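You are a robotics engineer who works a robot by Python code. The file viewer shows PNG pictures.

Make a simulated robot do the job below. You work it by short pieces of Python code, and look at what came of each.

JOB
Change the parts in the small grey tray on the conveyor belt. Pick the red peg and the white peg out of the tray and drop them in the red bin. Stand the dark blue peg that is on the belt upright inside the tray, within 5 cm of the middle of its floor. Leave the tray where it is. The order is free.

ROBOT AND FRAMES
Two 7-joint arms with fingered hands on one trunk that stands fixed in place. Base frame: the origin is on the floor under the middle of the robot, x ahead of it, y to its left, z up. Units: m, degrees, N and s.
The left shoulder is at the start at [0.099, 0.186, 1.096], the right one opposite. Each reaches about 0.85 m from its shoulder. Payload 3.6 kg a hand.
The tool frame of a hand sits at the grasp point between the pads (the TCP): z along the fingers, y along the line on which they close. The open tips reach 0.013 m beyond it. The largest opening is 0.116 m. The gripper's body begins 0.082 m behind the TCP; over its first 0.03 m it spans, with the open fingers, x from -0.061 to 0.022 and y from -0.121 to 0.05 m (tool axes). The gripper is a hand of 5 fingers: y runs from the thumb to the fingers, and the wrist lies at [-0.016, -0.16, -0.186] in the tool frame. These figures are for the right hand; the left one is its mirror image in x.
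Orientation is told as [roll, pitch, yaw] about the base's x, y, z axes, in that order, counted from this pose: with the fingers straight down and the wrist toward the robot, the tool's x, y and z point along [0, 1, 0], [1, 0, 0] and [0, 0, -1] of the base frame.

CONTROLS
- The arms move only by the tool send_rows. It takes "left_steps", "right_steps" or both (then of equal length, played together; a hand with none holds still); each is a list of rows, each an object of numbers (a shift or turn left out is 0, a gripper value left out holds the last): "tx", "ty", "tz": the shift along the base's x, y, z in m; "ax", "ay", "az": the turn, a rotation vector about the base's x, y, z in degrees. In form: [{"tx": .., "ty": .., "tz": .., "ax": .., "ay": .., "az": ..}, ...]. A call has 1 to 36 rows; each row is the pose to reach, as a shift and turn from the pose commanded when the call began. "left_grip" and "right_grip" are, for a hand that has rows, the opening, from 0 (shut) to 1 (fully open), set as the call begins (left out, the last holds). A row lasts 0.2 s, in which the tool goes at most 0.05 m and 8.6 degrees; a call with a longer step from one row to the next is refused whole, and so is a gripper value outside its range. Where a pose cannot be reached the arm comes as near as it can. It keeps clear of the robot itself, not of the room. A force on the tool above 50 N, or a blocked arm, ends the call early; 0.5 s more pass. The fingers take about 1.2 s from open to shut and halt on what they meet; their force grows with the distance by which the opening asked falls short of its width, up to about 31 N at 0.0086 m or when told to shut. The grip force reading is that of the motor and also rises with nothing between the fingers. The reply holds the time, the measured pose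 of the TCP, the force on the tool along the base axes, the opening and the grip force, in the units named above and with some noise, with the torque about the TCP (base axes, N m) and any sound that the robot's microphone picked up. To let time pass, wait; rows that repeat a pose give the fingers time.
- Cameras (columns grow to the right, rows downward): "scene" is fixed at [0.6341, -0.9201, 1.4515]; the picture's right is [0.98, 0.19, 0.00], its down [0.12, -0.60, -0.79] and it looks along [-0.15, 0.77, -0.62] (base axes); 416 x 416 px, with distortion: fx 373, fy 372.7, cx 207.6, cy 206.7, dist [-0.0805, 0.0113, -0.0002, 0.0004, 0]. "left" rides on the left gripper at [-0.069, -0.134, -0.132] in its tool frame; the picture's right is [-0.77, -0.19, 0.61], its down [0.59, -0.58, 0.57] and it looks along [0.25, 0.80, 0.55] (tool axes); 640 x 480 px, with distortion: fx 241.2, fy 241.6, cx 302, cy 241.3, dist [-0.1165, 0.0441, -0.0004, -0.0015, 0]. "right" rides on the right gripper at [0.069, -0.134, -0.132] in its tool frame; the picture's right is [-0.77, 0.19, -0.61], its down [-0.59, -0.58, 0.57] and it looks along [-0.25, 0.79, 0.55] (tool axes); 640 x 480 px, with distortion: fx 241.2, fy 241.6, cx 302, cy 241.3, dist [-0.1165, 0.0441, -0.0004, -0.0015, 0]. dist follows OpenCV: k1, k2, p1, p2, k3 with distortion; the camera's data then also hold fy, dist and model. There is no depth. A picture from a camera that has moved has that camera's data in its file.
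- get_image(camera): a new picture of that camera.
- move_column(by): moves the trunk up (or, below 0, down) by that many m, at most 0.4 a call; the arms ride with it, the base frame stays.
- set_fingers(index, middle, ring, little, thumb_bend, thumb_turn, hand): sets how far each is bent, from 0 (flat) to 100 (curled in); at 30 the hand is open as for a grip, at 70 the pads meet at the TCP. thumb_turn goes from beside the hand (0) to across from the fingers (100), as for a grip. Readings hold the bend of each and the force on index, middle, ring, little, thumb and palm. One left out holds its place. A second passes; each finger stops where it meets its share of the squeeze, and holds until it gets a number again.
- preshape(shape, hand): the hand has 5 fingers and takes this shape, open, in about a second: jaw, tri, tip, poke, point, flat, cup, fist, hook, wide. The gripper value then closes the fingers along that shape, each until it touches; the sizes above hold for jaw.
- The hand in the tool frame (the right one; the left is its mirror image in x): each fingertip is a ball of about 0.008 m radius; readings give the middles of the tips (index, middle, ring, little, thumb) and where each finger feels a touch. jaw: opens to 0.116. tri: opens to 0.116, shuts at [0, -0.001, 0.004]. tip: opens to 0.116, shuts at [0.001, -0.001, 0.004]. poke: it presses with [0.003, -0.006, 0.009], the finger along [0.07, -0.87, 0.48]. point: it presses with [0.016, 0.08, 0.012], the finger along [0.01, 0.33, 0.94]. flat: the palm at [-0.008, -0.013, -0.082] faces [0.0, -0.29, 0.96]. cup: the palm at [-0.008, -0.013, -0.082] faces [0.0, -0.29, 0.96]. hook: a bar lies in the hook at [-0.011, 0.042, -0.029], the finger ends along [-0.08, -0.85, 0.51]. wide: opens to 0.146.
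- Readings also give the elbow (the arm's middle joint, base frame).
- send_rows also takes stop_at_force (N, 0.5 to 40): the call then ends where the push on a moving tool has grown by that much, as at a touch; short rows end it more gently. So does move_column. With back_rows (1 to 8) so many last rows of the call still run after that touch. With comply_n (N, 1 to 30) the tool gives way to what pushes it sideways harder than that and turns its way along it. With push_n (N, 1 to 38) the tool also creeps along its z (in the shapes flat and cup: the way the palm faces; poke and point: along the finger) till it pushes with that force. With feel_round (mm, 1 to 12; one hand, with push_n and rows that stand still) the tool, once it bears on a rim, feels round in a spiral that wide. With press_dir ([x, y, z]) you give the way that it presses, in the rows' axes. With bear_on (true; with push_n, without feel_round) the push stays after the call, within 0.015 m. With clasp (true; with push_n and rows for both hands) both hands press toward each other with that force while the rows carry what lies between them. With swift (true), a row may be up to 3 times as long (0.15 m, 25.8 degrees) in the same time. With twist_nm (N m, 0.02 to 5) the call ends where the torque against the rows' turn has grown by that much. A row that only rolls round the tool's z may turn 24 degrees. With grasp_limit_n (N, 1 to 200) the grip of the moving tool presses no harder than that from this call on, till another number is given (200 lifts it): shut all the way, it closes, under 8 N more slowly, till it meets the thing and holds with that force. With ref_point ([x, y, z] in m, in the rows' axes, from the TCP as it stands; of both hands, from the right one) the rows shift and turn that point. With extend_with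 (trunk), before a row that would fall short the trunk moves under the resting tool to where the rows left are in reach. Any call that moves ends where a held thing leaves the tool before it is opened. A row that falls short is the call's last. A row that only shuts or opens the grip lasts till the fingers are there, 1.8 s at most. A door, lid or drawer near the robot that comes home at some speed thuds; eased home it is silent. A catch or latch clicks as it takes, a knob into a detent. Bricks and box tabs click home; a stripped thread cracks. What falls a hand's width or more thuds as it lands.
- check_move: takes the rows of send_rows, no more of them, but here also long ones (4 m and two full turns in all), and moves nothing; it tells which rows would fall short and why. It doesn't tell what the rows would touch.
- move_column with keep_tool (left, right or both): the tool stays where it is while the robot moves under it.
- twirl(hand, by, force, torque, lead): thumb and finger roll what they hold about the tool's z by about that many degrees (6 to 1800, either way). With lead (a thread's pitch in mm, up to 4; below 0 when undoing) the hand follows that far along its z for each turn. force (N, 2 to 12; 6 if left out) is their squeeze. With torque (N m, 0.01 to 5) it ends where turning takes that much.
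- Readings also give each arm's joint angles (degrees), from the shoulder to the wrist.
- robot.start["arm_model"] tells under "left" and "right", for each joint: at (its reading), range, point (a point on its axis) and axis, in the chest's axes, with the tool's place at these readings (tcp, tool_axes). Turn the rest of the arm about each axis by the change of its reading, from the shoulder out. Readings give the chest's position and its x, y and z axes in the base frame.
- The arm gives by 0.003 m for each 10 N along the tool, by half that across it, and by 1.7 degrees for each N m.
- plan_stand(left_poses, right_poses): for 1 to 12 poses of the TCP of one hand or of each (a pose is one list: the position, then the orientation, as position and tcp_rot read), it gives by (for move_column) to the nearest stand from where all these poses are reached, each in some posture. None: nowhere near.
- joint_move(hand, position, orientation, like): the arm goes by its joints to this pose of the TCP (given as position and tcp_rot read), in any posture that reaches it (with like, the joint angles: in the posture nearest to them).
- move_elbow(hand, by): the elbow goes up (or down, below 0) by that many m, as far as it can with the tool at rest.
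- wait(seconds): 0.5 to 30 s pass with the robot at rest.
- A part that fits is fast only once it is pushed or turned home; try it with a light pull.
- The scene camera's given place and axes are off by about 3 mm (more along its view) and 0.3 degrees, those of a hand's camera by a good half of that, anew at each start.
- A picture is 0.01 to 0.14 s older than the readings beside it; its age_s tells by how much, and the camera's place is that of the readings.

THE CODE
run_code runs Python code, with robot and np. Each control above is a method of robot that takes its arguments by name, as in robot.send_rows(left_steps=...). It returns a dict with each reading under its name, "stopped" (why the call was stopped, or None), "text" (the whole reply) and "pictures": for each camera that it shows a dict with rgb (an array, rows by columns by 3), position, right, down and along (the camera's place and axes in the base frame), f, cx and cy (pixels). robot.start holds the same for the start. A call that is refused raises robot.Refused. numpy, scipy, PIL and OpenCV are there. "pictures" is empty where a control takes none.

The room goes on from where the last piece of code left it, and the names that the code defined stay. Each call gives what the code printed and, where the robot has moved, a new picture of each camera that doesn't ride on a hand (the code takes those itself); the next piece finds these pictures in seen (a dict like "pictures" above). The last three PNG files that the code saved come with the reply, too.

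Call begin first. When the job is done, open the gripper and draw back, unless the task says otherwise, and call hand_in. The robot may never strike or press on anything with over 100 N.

Request:
begin()

```text
The code runs in /workdir/runs/start0.
time_s: 0.0
left_position: [0.5712, 0.0756, 1.1419]
left_tcp_rot: [0.1, 0.1, 0.0]
left_wrist_force: [0.0, -0.3, 0.1]
left_torque: [-0.01, 0.0, 0.0]
left_finger_gap: 0.1156
left_finger_force: 0.0
left_shape: jaw
left_bend: [30.0, 30.0, 30.0, 30.0, 30.0, 98.0]
left_finger forces: [0.0, 0.0, 0.1, 0.0, 0.0, 0.0]
left_fingertips: [[-0.0091, 0.066, 0.0051], [0.0097, 0.0657, 0.0054], [0.0281, 0.0659, -0.0002], [0.0434, 0.0659, -0.0198], [0.0003, -0.0666, 0.0044]]
left_joint angles: [95.8, 47.5, -29.1, 108.2, 56.1, -115.2, 58.8]
left_elbow: [0.3851, 0.3081, 1.138]
right_position: [0.4497, -0.3951, 1.096]
right_tcp_rot: [0.0, -0.1, 0.0]
right_wrist_force: [0.7, -0.6, -0.3]
right_torque: [0.01, -0.02, -0.01]
right_finger_gap: 0.1161
right_finger_force: 0.1
right_shape: jaw
right_bend: [30.0, 30.0, 30.0, 30.0, 30.0, 98.0]
right_finger forces: [0.0, 0.0, 0.0, 0.1, 0.0, 0.1]
right_fingertips: [[0.0096, 0.0659, 0.0054], [-0.0099, 0.066, 0.0047], [-0.0278, 0.0668, -0.0003], [-0.0436, 0.0658, -0.0201], [0.0, -0.0674, 0.0045]]
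right_joint angles: [0.8, 88.1, 54.3, 116.2, 87.3, -87.3, 24.9]
right_elbow: [0.0964, -0.5071, 1.0867]
trunk travel left (down, up): [-0.275, 0.487]
chest position: [0.0543, -0.0004, 1.083]
chest axes: [[0.9826, -0.0001, -0.1858], [0.0002, 1.0, 0.0003], [0.1858, -0.0003, 0.9826]]
at 0 s; pictures: scene
```

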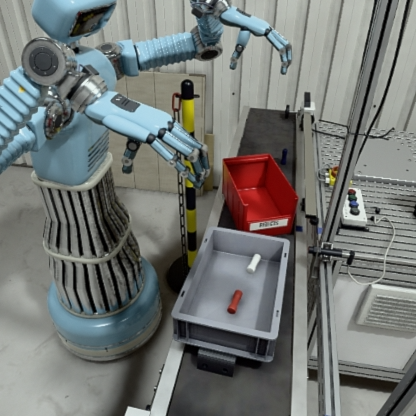

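```python
from PIL import Image
import cv2, json
print(robot.start.keys())
print(json.dumps(robot.start['arm_model']))
def save(p,name,scale=1):
    im=Image.fromarray(p['rgb'])
    if scale!=1: im=im.resize((im.width*scale,im.height*scale),Image.LANCZOS)
    im.save(name)
P={}
for c in ['scene','left','right']:
    r=robot.get_image(camera=c)
    p=r['pictures'][c]; P[c]=p
    print(c,{k:v for k,v in p.items() if k!='rgb'})
    save(p,c+'.png',3 if c=='scene' else 2)
```

```text
dict_keys(['stopped', 'text', 'time_s', 'left_position', 'left_tcp_rot', 'left_wrist_force', 'left_torque', 'left_finger_gap', 'left_finger_force', 'left_shape', 'left_bend', 'left_finger forces', 'left_fingertips', 'left_joint angles', 'left_elbow', 'right_position', 'right_tcp_rot', 'right_wrist_force', 'right_torque', 'right_finger_gap', 'right_finger_force', 'right_shape', 'right_bend', 'right_finger forces', 'right_fingertips', 'right_joint angles', 'right_elbow', 'trunk travel left (down, up)', 'chest position', 'chest axes', 'pictures', 'arm_model'])
{"left": {"at": [95.76, 47.54, -29.08, 108.16, 56.07, -115.17, 58.81], "range": [[-66.0, 170.0], [-23.0, 147.0], [-147.0, 147.0], [2.0, 144.0], [-164.0, 164.0], [-115.0, 115.0], [-172.0, 172.0]], "point": [[0.0196, 0.1249, 0.0], [0.0396, 0.1864, 0.0211], [0.1199, 0.2292, 0.0428], [0.312, 0.3097, 0.1149], [0.3262, 0.245, 0.1852], [0.3029, 0.0934, 0.307], [0.3499, 0.0934, 0.2784]], "axis": [[0.0001, -0.9554, -0.2952], [-0.1007, -0.2937, 0.9506], [-0.8585, -0.4572, -0.2322], [0.4884, -0.591, -0.6421], [0.119, 0.774, -0.6219], [-0.4446, -0.5184, -0.7304], [-0.8541, -0.0002, 0.5201]], "slides": [false, false, false, false, false, false, false], "tcp": [0.4947, 0.0772, 0.1535], "tool_axes": [[-0.0005, 1.0, -0.0005], [0.9827, 0.0006, 0.185], [0.185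, -0.0004, -0.9827]]}, "right": {"at": [0.82, 88.1, 54.33, 116.25, 87.31, -87.32, 24.87], "range": [[-66.0, 170.0], [-23.0, 147.0], [-147.0, 147.0], [2.0, 144.0], [-164.0, 164.0], [-115.0, 115.0], [-172.0, 172.0]], "point": [[0.0196, -0.1242, 0.0001], [0.0198, -0.1923, 0.0001], [0.0203, -0.2858, -0.003], [0.038, -0.5048, 0.0138], [0.0925, -0.4925, 0.0926], [0.1925, -0.4102, 0.2395], [0.2395, -0.4102, 0.2109]], "axis": [[-0.0002, -0.9552, 0.2958], [-0.9999, -0.0042, -0.014], [0.0046, -0.9995, -0.0327], [-0.8204, -0.0225, 0.5713], [0.5108, 0.4203, 0.75], [0.2183, -0.9072, 0.3597], [0.8545, -0.0003, -0.5194]], "slides": [false, false, false, false, false, false, false], "tcp": [0.3845, -0.3941, 0.0861], "tool_axes": [[0.0002, 1.0, -0.0004], [0.9826, -0.0001, 0.1858], [0.1858, -0.0004, -0.9826]]}}
scene {'position': array([ 0.6341, -0.9201,  1.4515]), 'right': array([0.9808, 0.1949, 0.    ]), 'down': array([ 0.1201, -0.6044, -0.7876]), 'along': array([-0.1535,  0.7725, -0.6162]), 'f': 373.0, 'cx': 207.6, 'cy': 206.7, 'fy': 372.7, 'dist': array([-0.0805,  0.0113, -0.0002,  0.0004,  0.    ]), 'model': 'radial', 'age_s': 0.095}
left {'position': array([0.4383, 0.0071, 1.2744]), 'right': array([-0.1857, -0.7695, -0.6111]), 'down': array([-0.5786,  0.5882, -0.5649]), 'along': array([ 0.7942,  0.2488, -0.5544]), 'f': 241.2, 'cx': 302.0, 'cy': 241.3, 'fy': 241.6, 'dist': array([-0.1165,  0.0441, -0.0004, -0.0015,  0.    ]), 'model': 'radial', 'age_s': 0.066}
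right {'position': array([ 0.3162, -0.3266,  1.2272]), 'right': array([ 0.1875, -0.7689,  0.6114]), 'down': array([-0.5768, -0.5899, -0.565 ]), 'along': array([ 0.7951, -0.2468, -0.554 ]), 'f': 241.2, 'cx': 302.0, 'cy': 241.3, 'fy': 241.6, 'dist': array([-0.1165,  0.0441, -0.0004, -0.0015,  0.    ]), 'model': 'radial', 'age_s': 0.077}
at 0 s; pictures: scene.png, left.png, right.png
```

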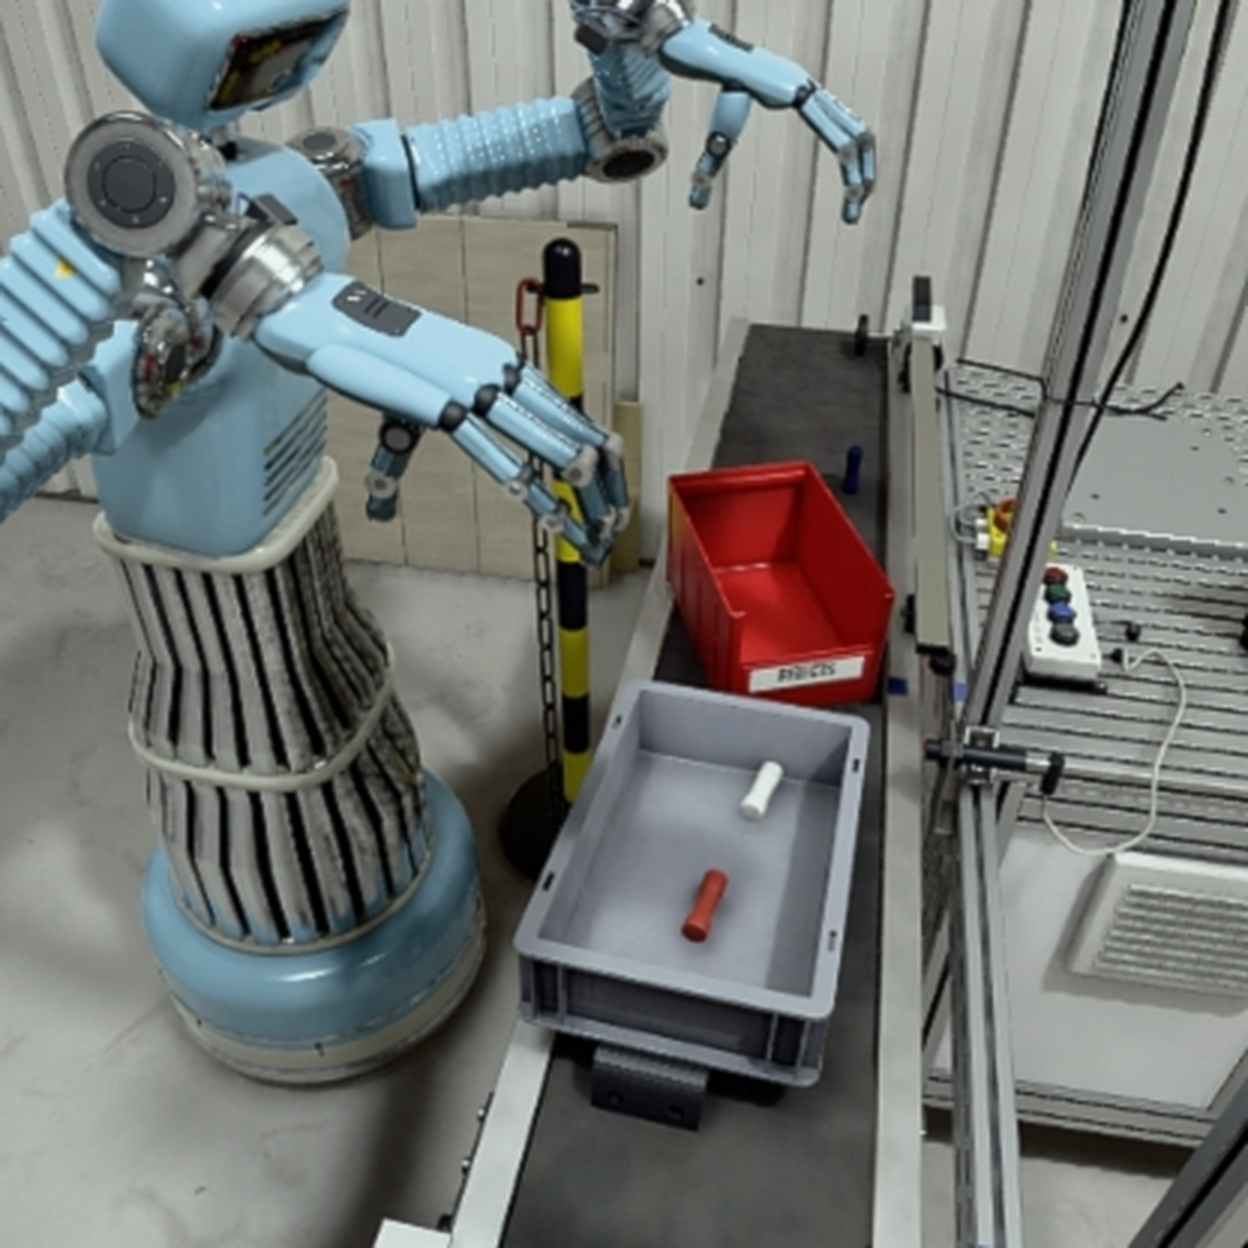

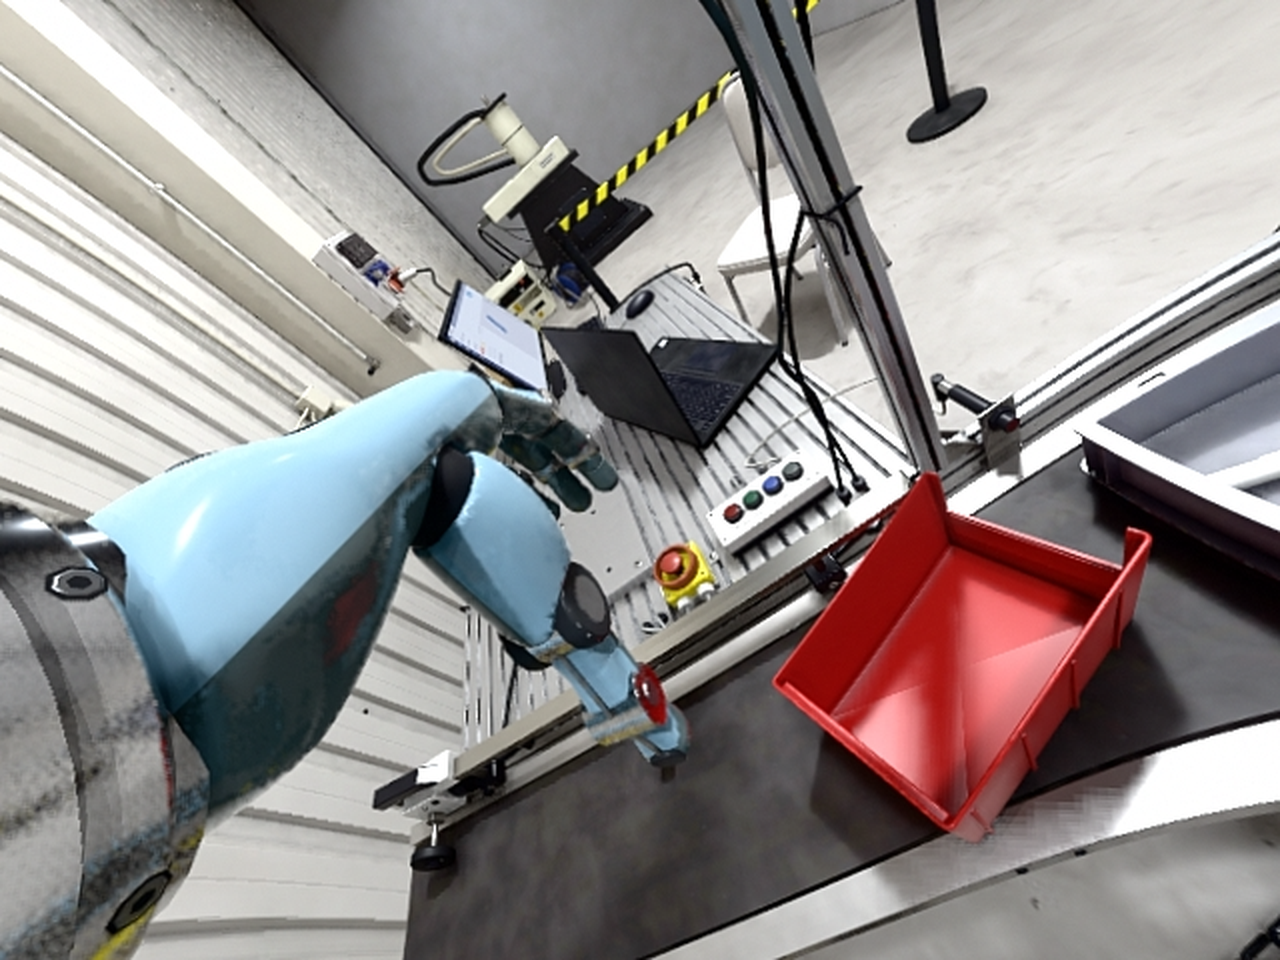

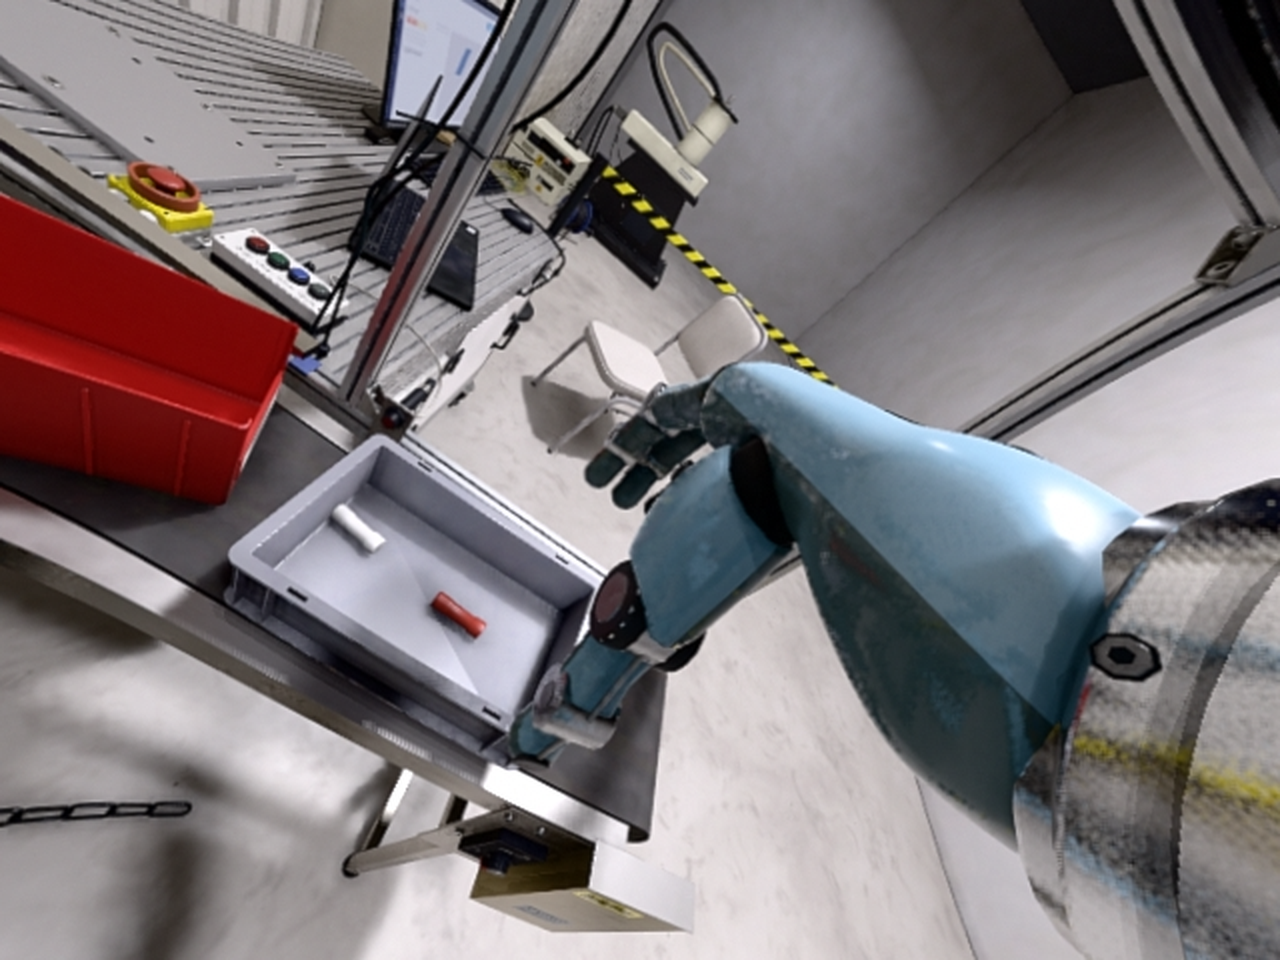

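```python
from scipy.spatial.transform import Rotation as Rot
np.set_printoptions(precision=4,suppress=True)
def KK(p): return np.array([[p['f'],0,p['cx']],[0,p['fy'],p['cy']],[0,0,1]])
def ray(p,uv,s=1):
    uv=(np.array(uv,float)+0.5)/s-0.5
    n=cv2.undistortPointsIter(uv.reshape(1,1,2),KK(p),np.array(p['dist']),None,None,(3,100,1e-9)).ravel()
    d=n[0]*p['right']+n[1]*p['down']+p['along']
    return np.array(p['position']),d/np.linalg.norm(d)
def proj(p,X,s=1):
    X=np.atleast_2d(X)-p['position']
    c=np.stack([X@p['right'],X@p['down'],X@p['along']],1)
    uv,_=cv2.projectPoints(c,np.zeros(3),np.zeros(3),KK(p),np.array(p['dist']))
    return (uv.reshape(-1,2)+0.5)*s-0.5
def tri(*rays):
    A=np.zeros((3,3));b=np.zeros(3)
    for o,d in rays:
        M=np.eye(3)-np.outer(d,d);A+=M;b+=M@o
    X=np.linalg.solve(A,b)
    return X,np.array([np.linalg.norm(np.cross(X-o,d)) for o,d in rays])
def onz(r,z):
    o,d=r; return o+d*(z-o[2])/d[2]
def crop(p,c,half,scale,name):
    x0,y0=int(c[0]-half),int(c[1]-half)
    im=Image.fromarray(p['rgb']).crop((x0,y0,x0+2*half,y0+2*half)).resize((2*half*scale,)*2,Image.BICUBIC)
    im.save(name); return x0,y0
S,L,R=P['scene'],P['left'],P['right']
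for n,a,b in [('red far',(714,880),(440,600)),('red near',(695,932),(478,630)),('w far',(771,770),(340,513)),('w near',(752,810),(377,545)),
  ('tray rim FL',(628,682),(230,552)),('tray rim FR',(868,720),(378,435))]:
    print(n,*tri(ray(S,a,3),ray(R,b,2)))
for n,a,b in [('bin back left',(669,477),(953,830)),('bin back right',(808,462),(775,683)),('bin fr',(893,592),(932,472)),('bin fl',(738,617),(1147,535)),('trayFR',(868,720),(1078,428))]:
    print(n,*tri(ray(S,a,3),ray(L,b,2)))
print(crop(S,(283,157),30,14,'a.png'))
print(crop(L,(333,380),40,10,'b.png'))
print(crop(S,(233,300),80,7,'c.png'))
```

```text
red far [ 0.5966 -0.3869  0.794 ] [0.0007 0.0007]
red near [ 0.59   -0.4359  0.7946] [0.001 0.001]
w far [ 0.6264 -0.255   0.7824] [0.0003 0.0003]
w near [ 0.6163 -0.3043  0.7853] [0.0005 0.0005]
tray rim FL [ 0.5023 -0.2275  0.8376] [0.0028 0.0028]
tray rim FR [ 0.6985 -0.2346  0.8327] [0.001 0.001]
bin back left [0.4906 0.0344 0.8794] [0.0003 0.0003]
bin back right [0.624  0.092  0.8791] [0.0004 0.0004]
bin fr [ 0.7106 -0.12    0.8807] [0.0005 0.0005]
bin fl [ 0.5836 -0.1745  0.876 ] [0. 0.]
trayFR [ 0.6967 -0.2405  0.8379] [0.002 0.002]
(253, 127)
(293, 340)
(153, 220)
at 0 s; pictures: a.png, b.png, c.png
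```

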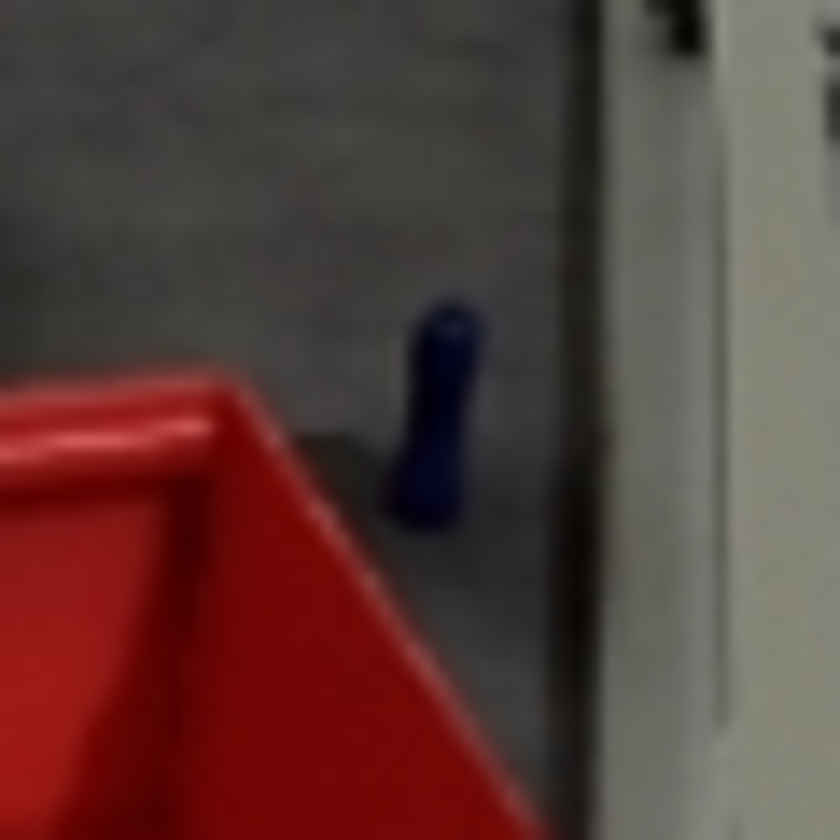

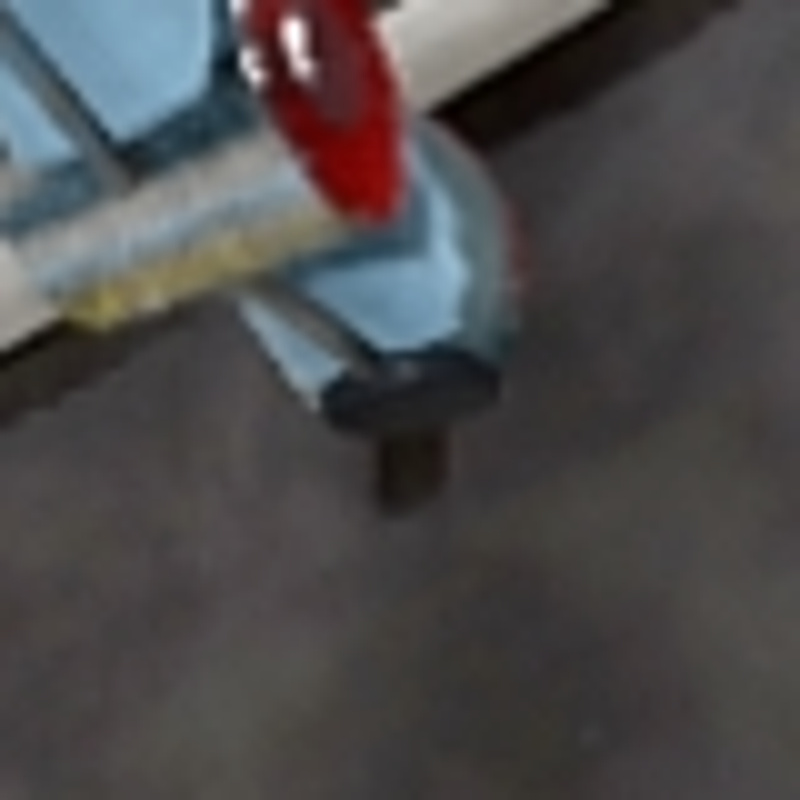

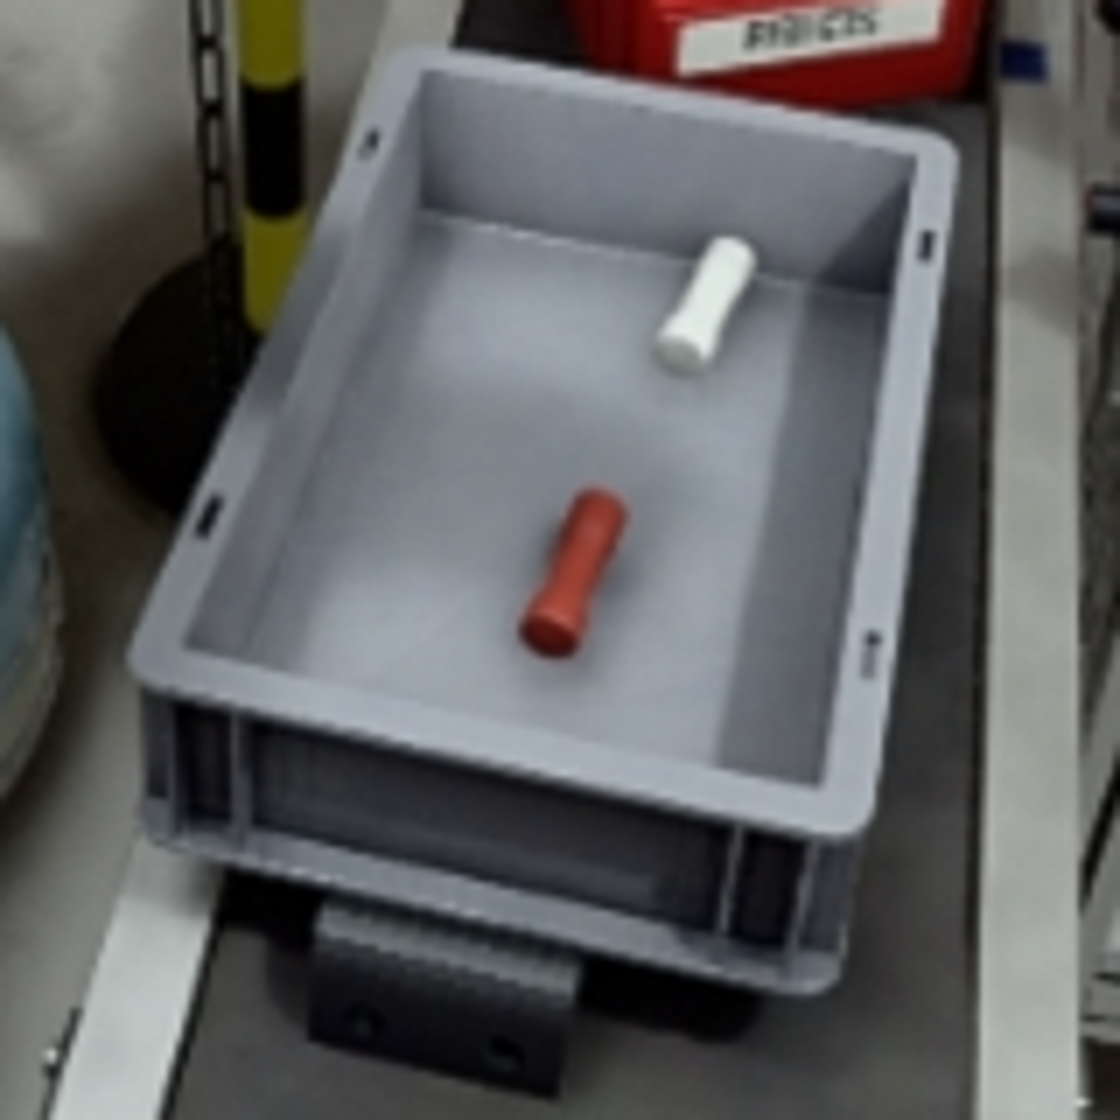

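```python
for z in [0.745,0.755,0.765]:
    print(z,onz(ray(S,(253+425/14-.5,127+505/14-.5)),z), onz(ray(S,(253+450/14-.5,127+320/14-.5)),z+0.052))
for uv in [(750,325),(885,335),(510,1240),(875,1240),(660,680)]:
    print(uv,onz(ray(S,uv,3),0.755))
for uv in [(130,660),(870,835),(960,145),(395,45)]:
    print(uv,onz(ray(S,(153+uv[0]/7-.5,220+uv[1]/7-.5)),0.835),onz(ray(S,(153+uv[0]/7-.5,220+uv[1]/7-.5)),0.855))
print(robot.start['text'])
```

```text
0.745 [0.6759 0.2748 0.745 ] [0.6758 0.2798 0.797 ]
0.755 [0.6753 0.2579 0.755 ] [0.6752 0.2615 0.807 ]
0.765 [0.6747 0.241  0.765 ] [0.6746 0.2432 0.817 ]
(750, 325) [0.5069 0.7183 0.755 ]
(885, 335) [0.7126 0.7242 0.755 ]
(510, 1240) [ 0.5112 -0.6526  0.755 ]
(875, 1240) [ 0.7266 -0.6108  0.755 ]
(660, 680) [ 0.5119 -0.1291  0.755 ]
(130, 660) [ 0.4767 -0.4978  0.835 ] [ 0.4818 -0.5115  0.855 ]
(870, 835) [ 0.6848 -0.5141  0.835 ] [ 0.6831 -0.5272  0.855 ]
(960, 145) [ 0.7005 -0.2376  0.835 ] [ 0.6983 -0.2597  0.855 ]
(395, 45) [ 0.4991 -0.2237  0.835 ] [ 0.5035 -0.2463  0.855 ]
time_s: 0.0
left_position: [0.5712, 0.0756, 1.1419]
left_tcp_rot: [0.1, 0.1, 0.0]
left_wrist_force: [0.0, -0.3, 0.1]
left_torque: [-0.01, 0.0, 0.0]
left_finger_gap: 0.1156
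left_finger_force: 0.0
left_shape: jaw
left_bend: [30.0, 30.0, 30.0, 30.0, 30.0, 98.0]
left_finger forces: [0.0, 0.0, 0.1, 0.0, 0.0, 0.0]
left_fingertips: [[-0.0091, 0.066, 0.0051], [0.0097, 0.0657, 0.0054], [0.0281, 0.0659, -0.0002], [0.0434, 0.0659, -0.0198], [0.0003, -0.0666, 0.0044]]
left_joint angles: [95.8, 47.5, -29.1, 108.2, 56.1, -115.2, 58.8]
left_elbow: [0.3851, 0.3081, 1.138]
right_position: [0.4497, -0.3951, 1.096]
right_tcp_rot: [0.0, -0.1, 0.0]
right_wrist_force: [0.7, -0.6, -0.3]
right_torque: [0.01, -0.02, -0.01]
right_finger_gap: 0.1161
right_finger_force: 0.1
right_shape: jaw
right_bend: [30.0, 30.0, 30.0, 30.0, 30.0, 98.0]
right_finger forces: [0.0, 0.0, 0.0, 0.1, 0.0, 0.1]
right_fingertips: [[0.0096, 0.0659, 0.0054], [-0.0099, 0.066, 0.0047], [-0.0278, 0.0668, -0.0003], [-0.0436, 0.0658, -0.0201], [0.0, -0.0674, 0.0045]]
right_joint angles: [0.8, 88.1, 54.3, 116.2, 87.3, -87.3, 24.9]
right_elbow: [0.0964, -0.5071, 1.0867]
trunk travel left (down, up): [-0.275, 0.487]
chest position: [0.0543, -0.0004, 1.083]
chest axes: [[0.9826, -0.0001, -0.1858], [0.0002, 1.0, 0.0003], [0.1858, -0.0003, 0.9826]]
at 0 s; pictures: none, as the robot has not moved
```

```python
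R0=np.array([[0,1,0],[1,0,0],[0,0,-1.]]).T
def rpy2R(rpy): return Rot.from_euler('xyz',rpy,degrees=True).as_matrix()@R0
def R2rpy(M): return Rot.from_matrix(M@R0.T).as_euler('xyz',degrees=True)
last=dict(robot.start)
def upd(r):
    for k,v in r.items():
        if k not in('pictures',): last[k]=v
    return r
def pose(h): return np.array(last[h+'_position'],float),rpy2R(last[h+'_tcp_rot'])
def mkrows(h,pos=None,rpy=None,step=0.03,astep=6,M=None,hold=0):
    p,Rm=pose(h)
    pos=p if pos is None else np.array(pos,float)
    Rt=M if M is not None else (Rm if rpy is None else rpy2R(rpy))
    d=pos-p; rv=Rot.from_matrix(Rt@Rm.T).as_rotvec(degrees=True)
    n=max(1,int(np.ceil(max(np.linalg.norm(d)/step,np.linalg.norm(rv)/astep))))
    n=min(n,36-hold)
    rows=[dict(zip(['tx','ty','tz','ax','ay','az'],map(float,np.r_[d,rv]*(i/n)))) for i in range(1,n+1)]
    return rows+[rows[-1]]*hold
def show(h,r=None):
    r=r or last
    print(h,'t',r.get('time_s'),'stop',r.get('stopped'),'pos',r[h+'_position'],'rot',r[h+'_tcp_rot'],'F',r[h+'_wrist_force'],'gap',r[h+'_finger_gap'],'gf',r[h+'_finger_force'],'ff',r[h+'_finger forces'],'q',r[h+'_joint angles'],'elb',r[h+'_elbow'])
    for l in r['text'].split('\n'):
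        if not l.startswith(('left_','right_','time_s','trunk travel','chest')): print('   >',l)
def go(h,pos=None,rpy=None,step=0.03,astep=6,M=None,hold=0,grip=None,**kw):
    rows=mkrows(h,pos,rpy,step,astep,M,hold)
    a={h+'_steps':rows}
    if grip is not None: a[h+'_grip']=grip
    r=upd(robot.send_rows(**a,**kw)); show(h,r); return r
def chk(h,pos=None,rpy=None,M=None):
    r=robot.check_move(**{h+'_steps':mkrows(h,pos,rpy,M=M)}); print(r['text']); return r
def pic(c,name=None,s=2):
    r=robot.get_image(camera=c); p=r['pictures'][c]
    if name: save(p,name,s)
    return p
b=onz(ray(S,(575,830),3),0.03); print('post base',b)
o,d=ray(S,(562,240),3); t=(b[:2]-o[:2])@d[:2]/(d[:2]@d[:2]); print('top',o+t*d)
chk('left',[0.57,0.24,1.05],[0,0,0])
chk('right',[0.55,-0.45,1.02],[0,0,0])
print(robot.plan_stand(left_poses=[[0.675,0.26,0.80,0,0,0]]))
print(robot.plan_stand(right_poses=[[0.593,-0.41,0.80,0,0,0],[0.62,-0.28,0.79,0,0,0],[0.6,-0.05,0.93,0,0,0]]))
```

```text
post base [0.3104 0.2909 0.03  ]
top [0.3217 0.2938 1.0193]
every row is in reach
left fingertips at the last pose, as now bent (base frame): [[0.636, 0.232, 1.045], [0.636, 0.251, 1.045], [0.635, 0.269, 1.05], [0.635, 0.285, 1.07], [0.503, 0.241, 1.046]]
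every row is in reach
right fingertips at the last pose, as now bent (base frame): [[0.616, -0.44, 1.015], [0.616, -0.459, 1.015], [0.616, -0.477, 1.02], [0.616, -0.493, 1.04], [0.483, -0.449, 1.016]]
{'stopped': None, 'text': 'by: 0.0', 'by': 0.0, 'pictures': {}}
{'stopped': None, 'text': 'by: 0.0', 'by': 0.0, 'pictures': {}}
at 0 s; pictures: scene
```

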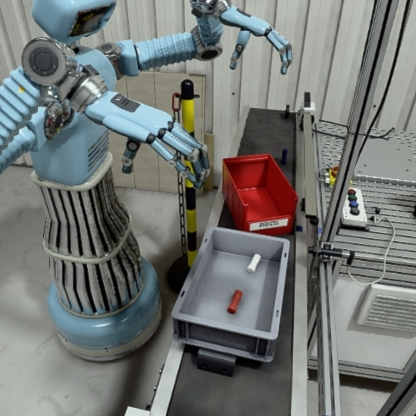

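```python
go('left',[0.57,0.14,1.16],[0,0,0])
L1=pic('left')
go('left',[0.57,0.22,1.17],[0,0,0])
L2=pic('left','l2.png')
save(L1,'l1.png',2)
```

```text
left t 1.1 stop None pos [0.5707, 0.1417, 1.1589] rot [0.1, 0.1, -0.1] F [1.0, 0.2, 0.2] gap 0.1156 gf 0.1 ff [0.0, 0.0, 0.0, 0.0, 0.0, 0.0] q [97.3, 62.9, -32.2, 108.1, 67.5, -106.3, 55.5] elb [0.3426, 0.3714, 1.1662]
   > left joints allow a turn about the tool's z of: [100.0, -90.0]
left t 2.2 stop None pos [0.5679, 0.2209, 1.1717] rot [0.0, 0.1, -0.1] F [0.2, 0.0, 0.4] gap 0.1156 gf 0.1 ff [0.0, 0.1, 0.0, 0.0, 0.0, 0.0] q [91.4, 75.2, -29.3, 106.2, 73.6, -98.8, 46.2] elb [0.2881, 0.4249, 1.1723]
   > left joints allow a turn about the tool's z of: [90.0, -100.0]
at 2 s; pictures: scene, l2.png, l1.png
```

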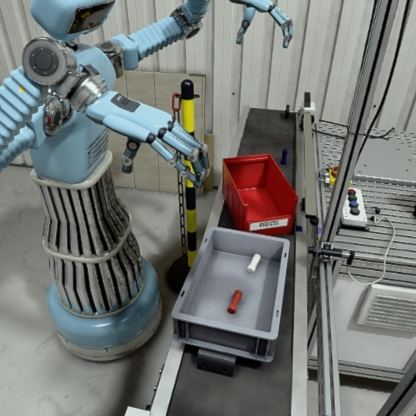

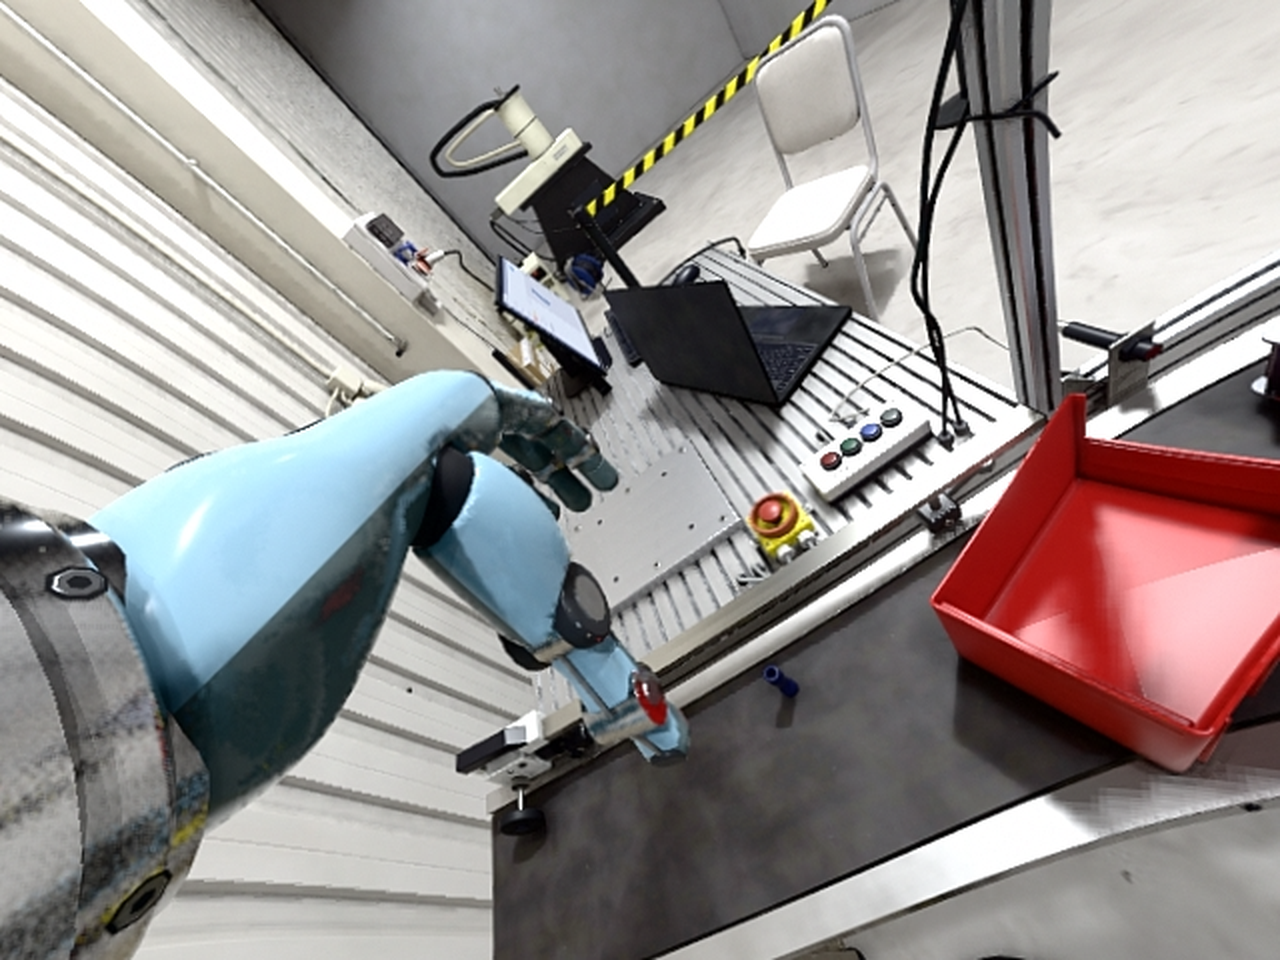

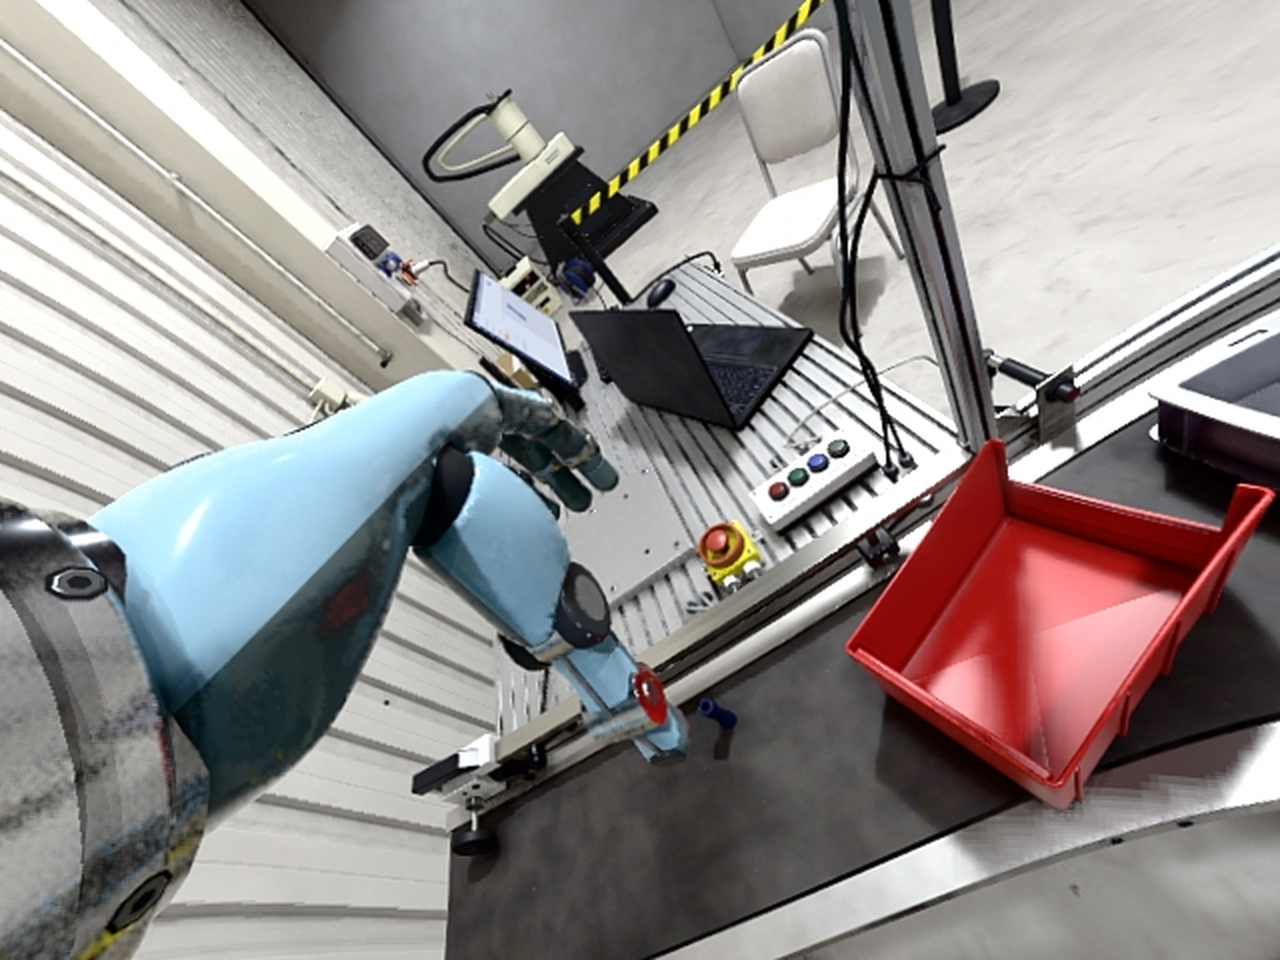

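```python
print(crop(L2,(390,341),20,20,'a.png'))
print(crop(L1,(358,357),20,20,'b.png'))
sb=(253+425/14-.5,127+505/14-.5); st=(253+450/14-.5,127+320/14-.5)
print(tri(ray(S,st),ray(L2,(772,674),2),ray(L1,(706,707),2)))
print(tri(ray(S,sb),ray(L2,(791,689),2),ray(L1,(729,720),2)))
```

```text
(370, 321)
(338, 337)
(array([0.675 , 0.2526, 0.8117]), array([0.0001, 0.0007, 0.0008]))
(array([0.6749, 0.2522, 0.7581]), array([0.0003, 0.0008, 0.001 ]))
at 2 s; pictures: a.png, b.png
```

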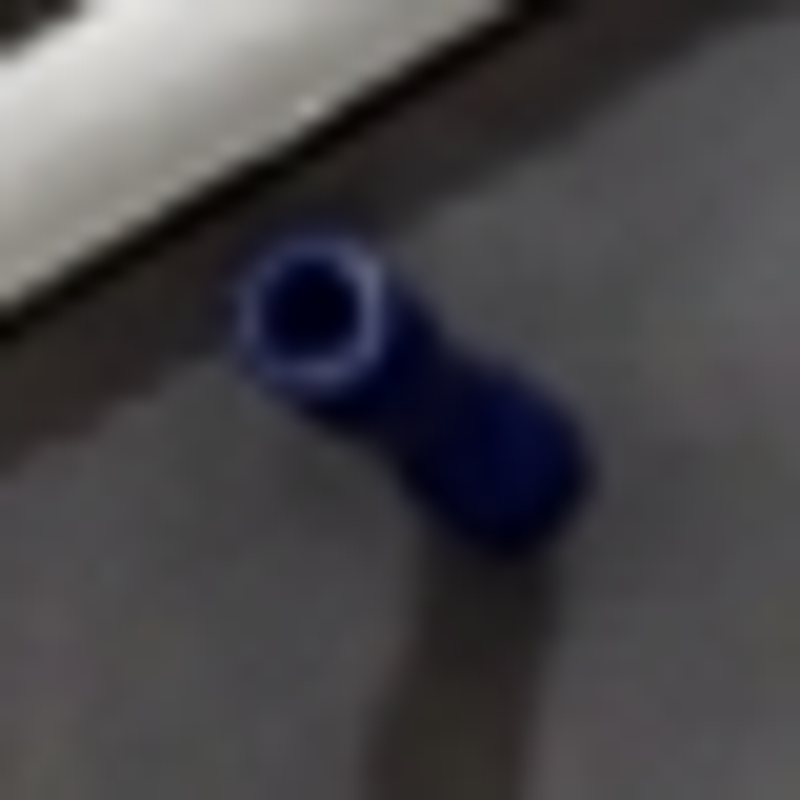

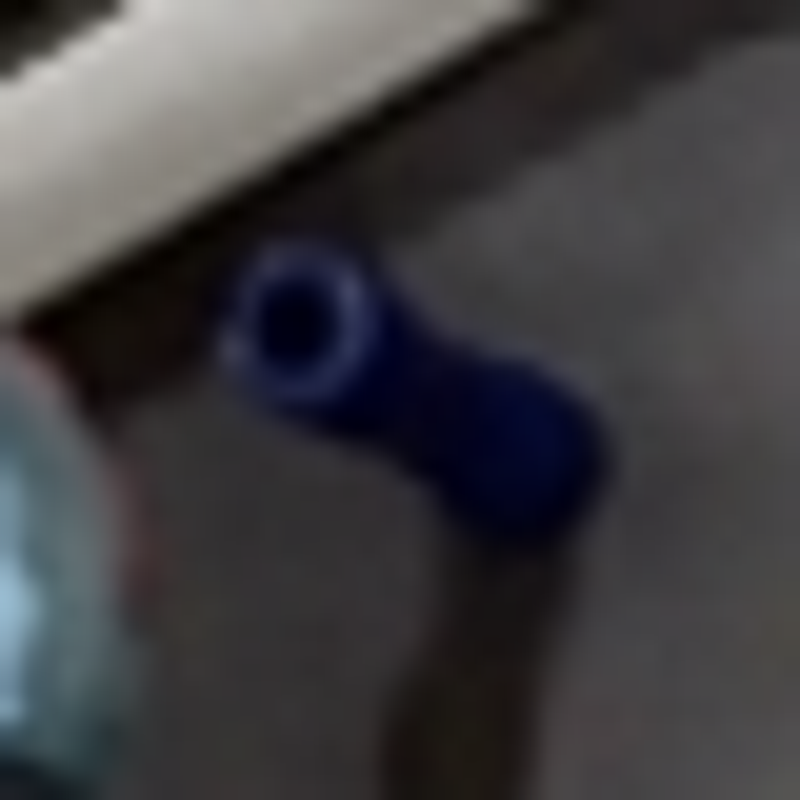

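```python
go('right',[0.55,-0.45,1.02],[0,0,0])
R1=pic('right','r1.png')
go('right',[0.58,-0.50,0.97],[0,0,0])
R2=pic('right','r2.png')
```

```text
right t 3.8 stop None pos [0.5491, -0.4501, 1.02] rot [0.1, 0.0, 0.0] F [-0.1, -0.6, 0.1] gap 0.1161 gf 0.0 ff [0.1, 0.1, 0.0, 0.0, 0.0, 0.0] q [9.3, 93.1, 21.0, 99.1, 84.9, -62.2, 14.4] elb [0.1175, -0.4998, 1.1109]
   > right joints allow a turn about the tool's z of: [90.0, -70.0]
right t 4.9 stop None pos [0.5812, -0.5004, 0.9713] rot [0.0, 0.0, 0.0] F [-0.2, 0.4, 0.1] gap 0.1161 gf 0.0 ff [0.0, 0.0, 0.0, 0.0, 0.0, 0.0] q [18.8, 92.1, 5.7, 86.9, 89.0, -55.0, 3.0] elb [0.1401, -0.4987, 1.0926]
   > right joints allow a turn about the tool's z of: [120.0, -40.0]
at 5 s; pictures: scene, r1.png, r2.png
```

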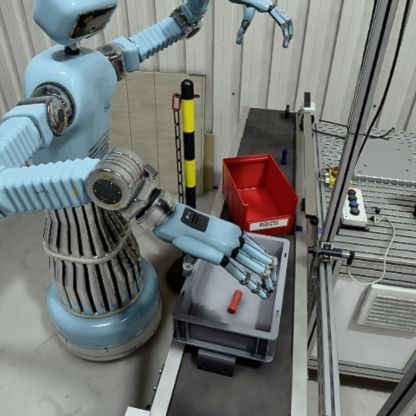

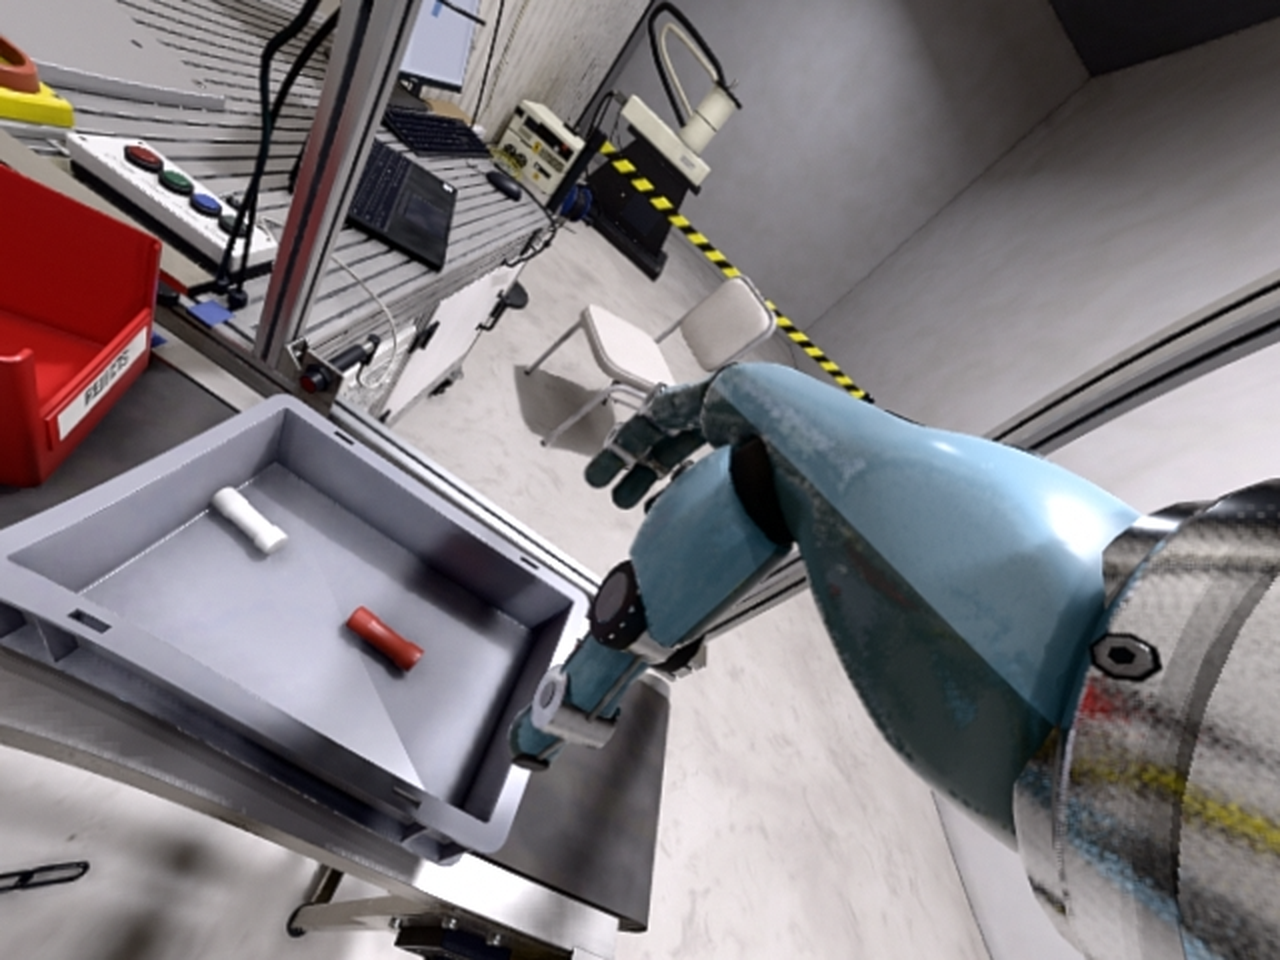

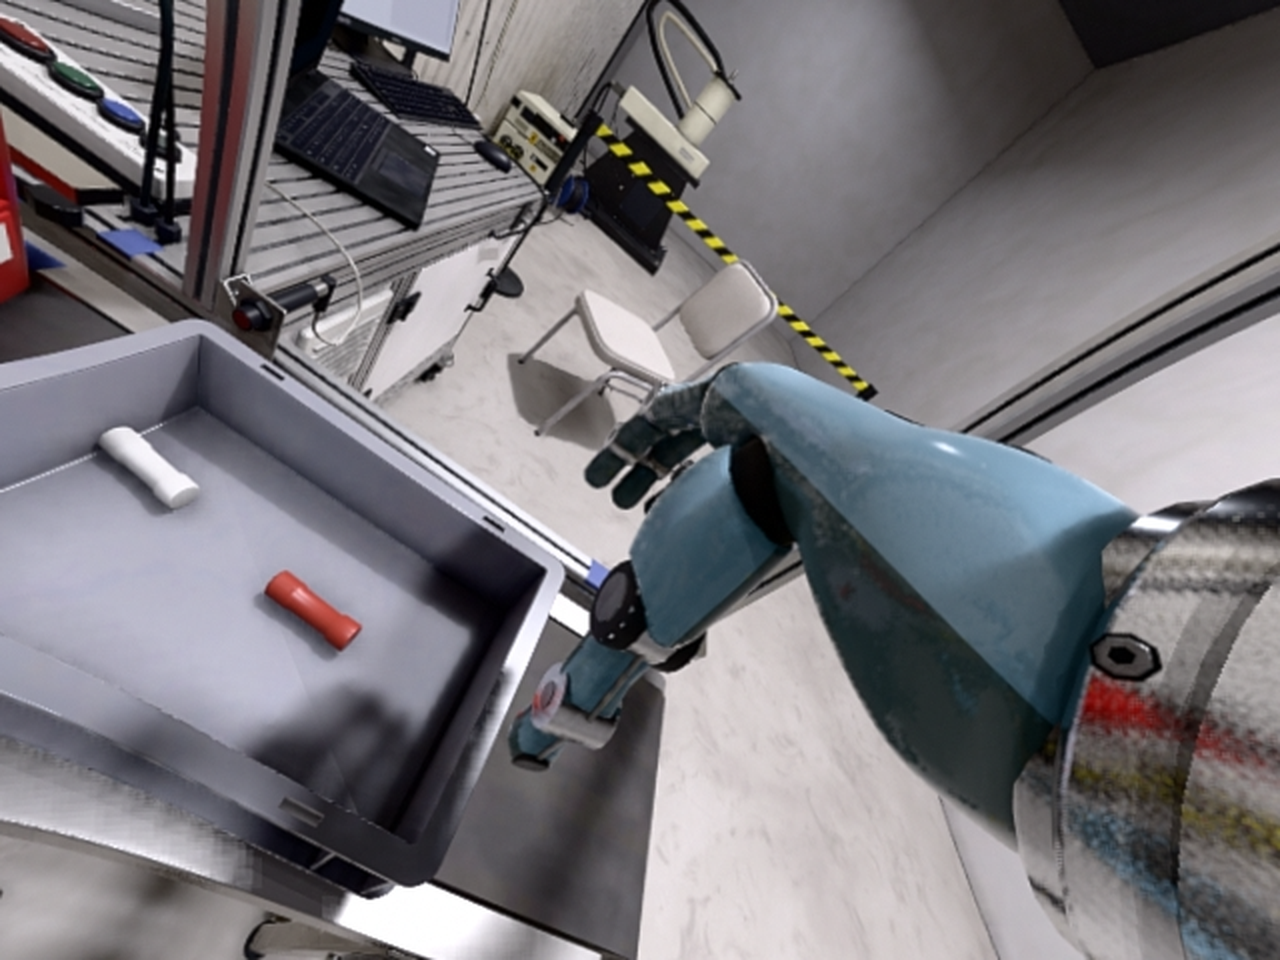

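```python
def sc(u,v): return ray(S,(153+u/7-.5,220+v/7-.5))
C={}
C['rim+y-x']=tri(sc(422,70),ray(R1,(8,556),2))
C['rim+y+x']=tri(sc(915,153),ray(R1,(284,408),2),ray(R2,(200,334),2))
C['rim-y+x']=tri(sc(822,787),ray(R1,(575,602),2),ray(R2,(548,572),2))
C['rim-y-x']=tri(sc(185,648),ray(R1,(487,822),2),ray(R2,(411,845),2))
C['fl+y+x']=tri(ray(R,(369,481),2),ray(R1,(277,462),2),ray(R2,(197,405),2))
C['red+']=tri(sc(600,508),ray(R1,(355,618),2),ray(R2,(277,583),2))
C['red-']=tri(sc(549,634),ray(R1,(414,660),2),ray(R2,(350,637),2))
C['w+']=tri(sc(733,255),ray(R1,(223,498),2),ray(R2,(114,438),2))
C['w-']=tri(sc(681,356),ray(R1,(276,544),2),ray(R2,(185,496),2))
for k,v in C.items(): print(k,*v)
print(crop(R2,(75,232),40,12,'a.png'))
print(crop(R2,(156,305),40,12,'b.png'))
```

```text
rim+y-x [ 0.5128 -0.2387  0.8395] [0.0013 0.0013]
rim+y+x [ 0.6852 -0.2463  0.8367] [0.0001 0.0001 0.0002]
rim-y+x [ 0.6693 -0.5196  0.8611] [0.0003 0.0003 0.0006]
rim-y-x [ 0.4969 -0.5077  0.8597] [0.0004 0.0009 0.0006]
fl+y+x [ 0.6846 -0.2538  0.776 ] [0.0018 0.0012 0.0012]
red+ [ 0.5968 -0.384   0.7931] [0.0001 0.0003 0.0002]
red- [ 0.5894 -0.4376  0.7976] [0.0011 0.001  0.0006]
w+ [ 0.6272 -0.252   0.781 ] [0.0007 0.0011 0.0012]
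w- [ 0.6158 -0.3063  0.7856] [0.0013 0.0011 0.0004]
(35, 192)
(116, 265)
at 5 s; pictures: a.png, b.png
```

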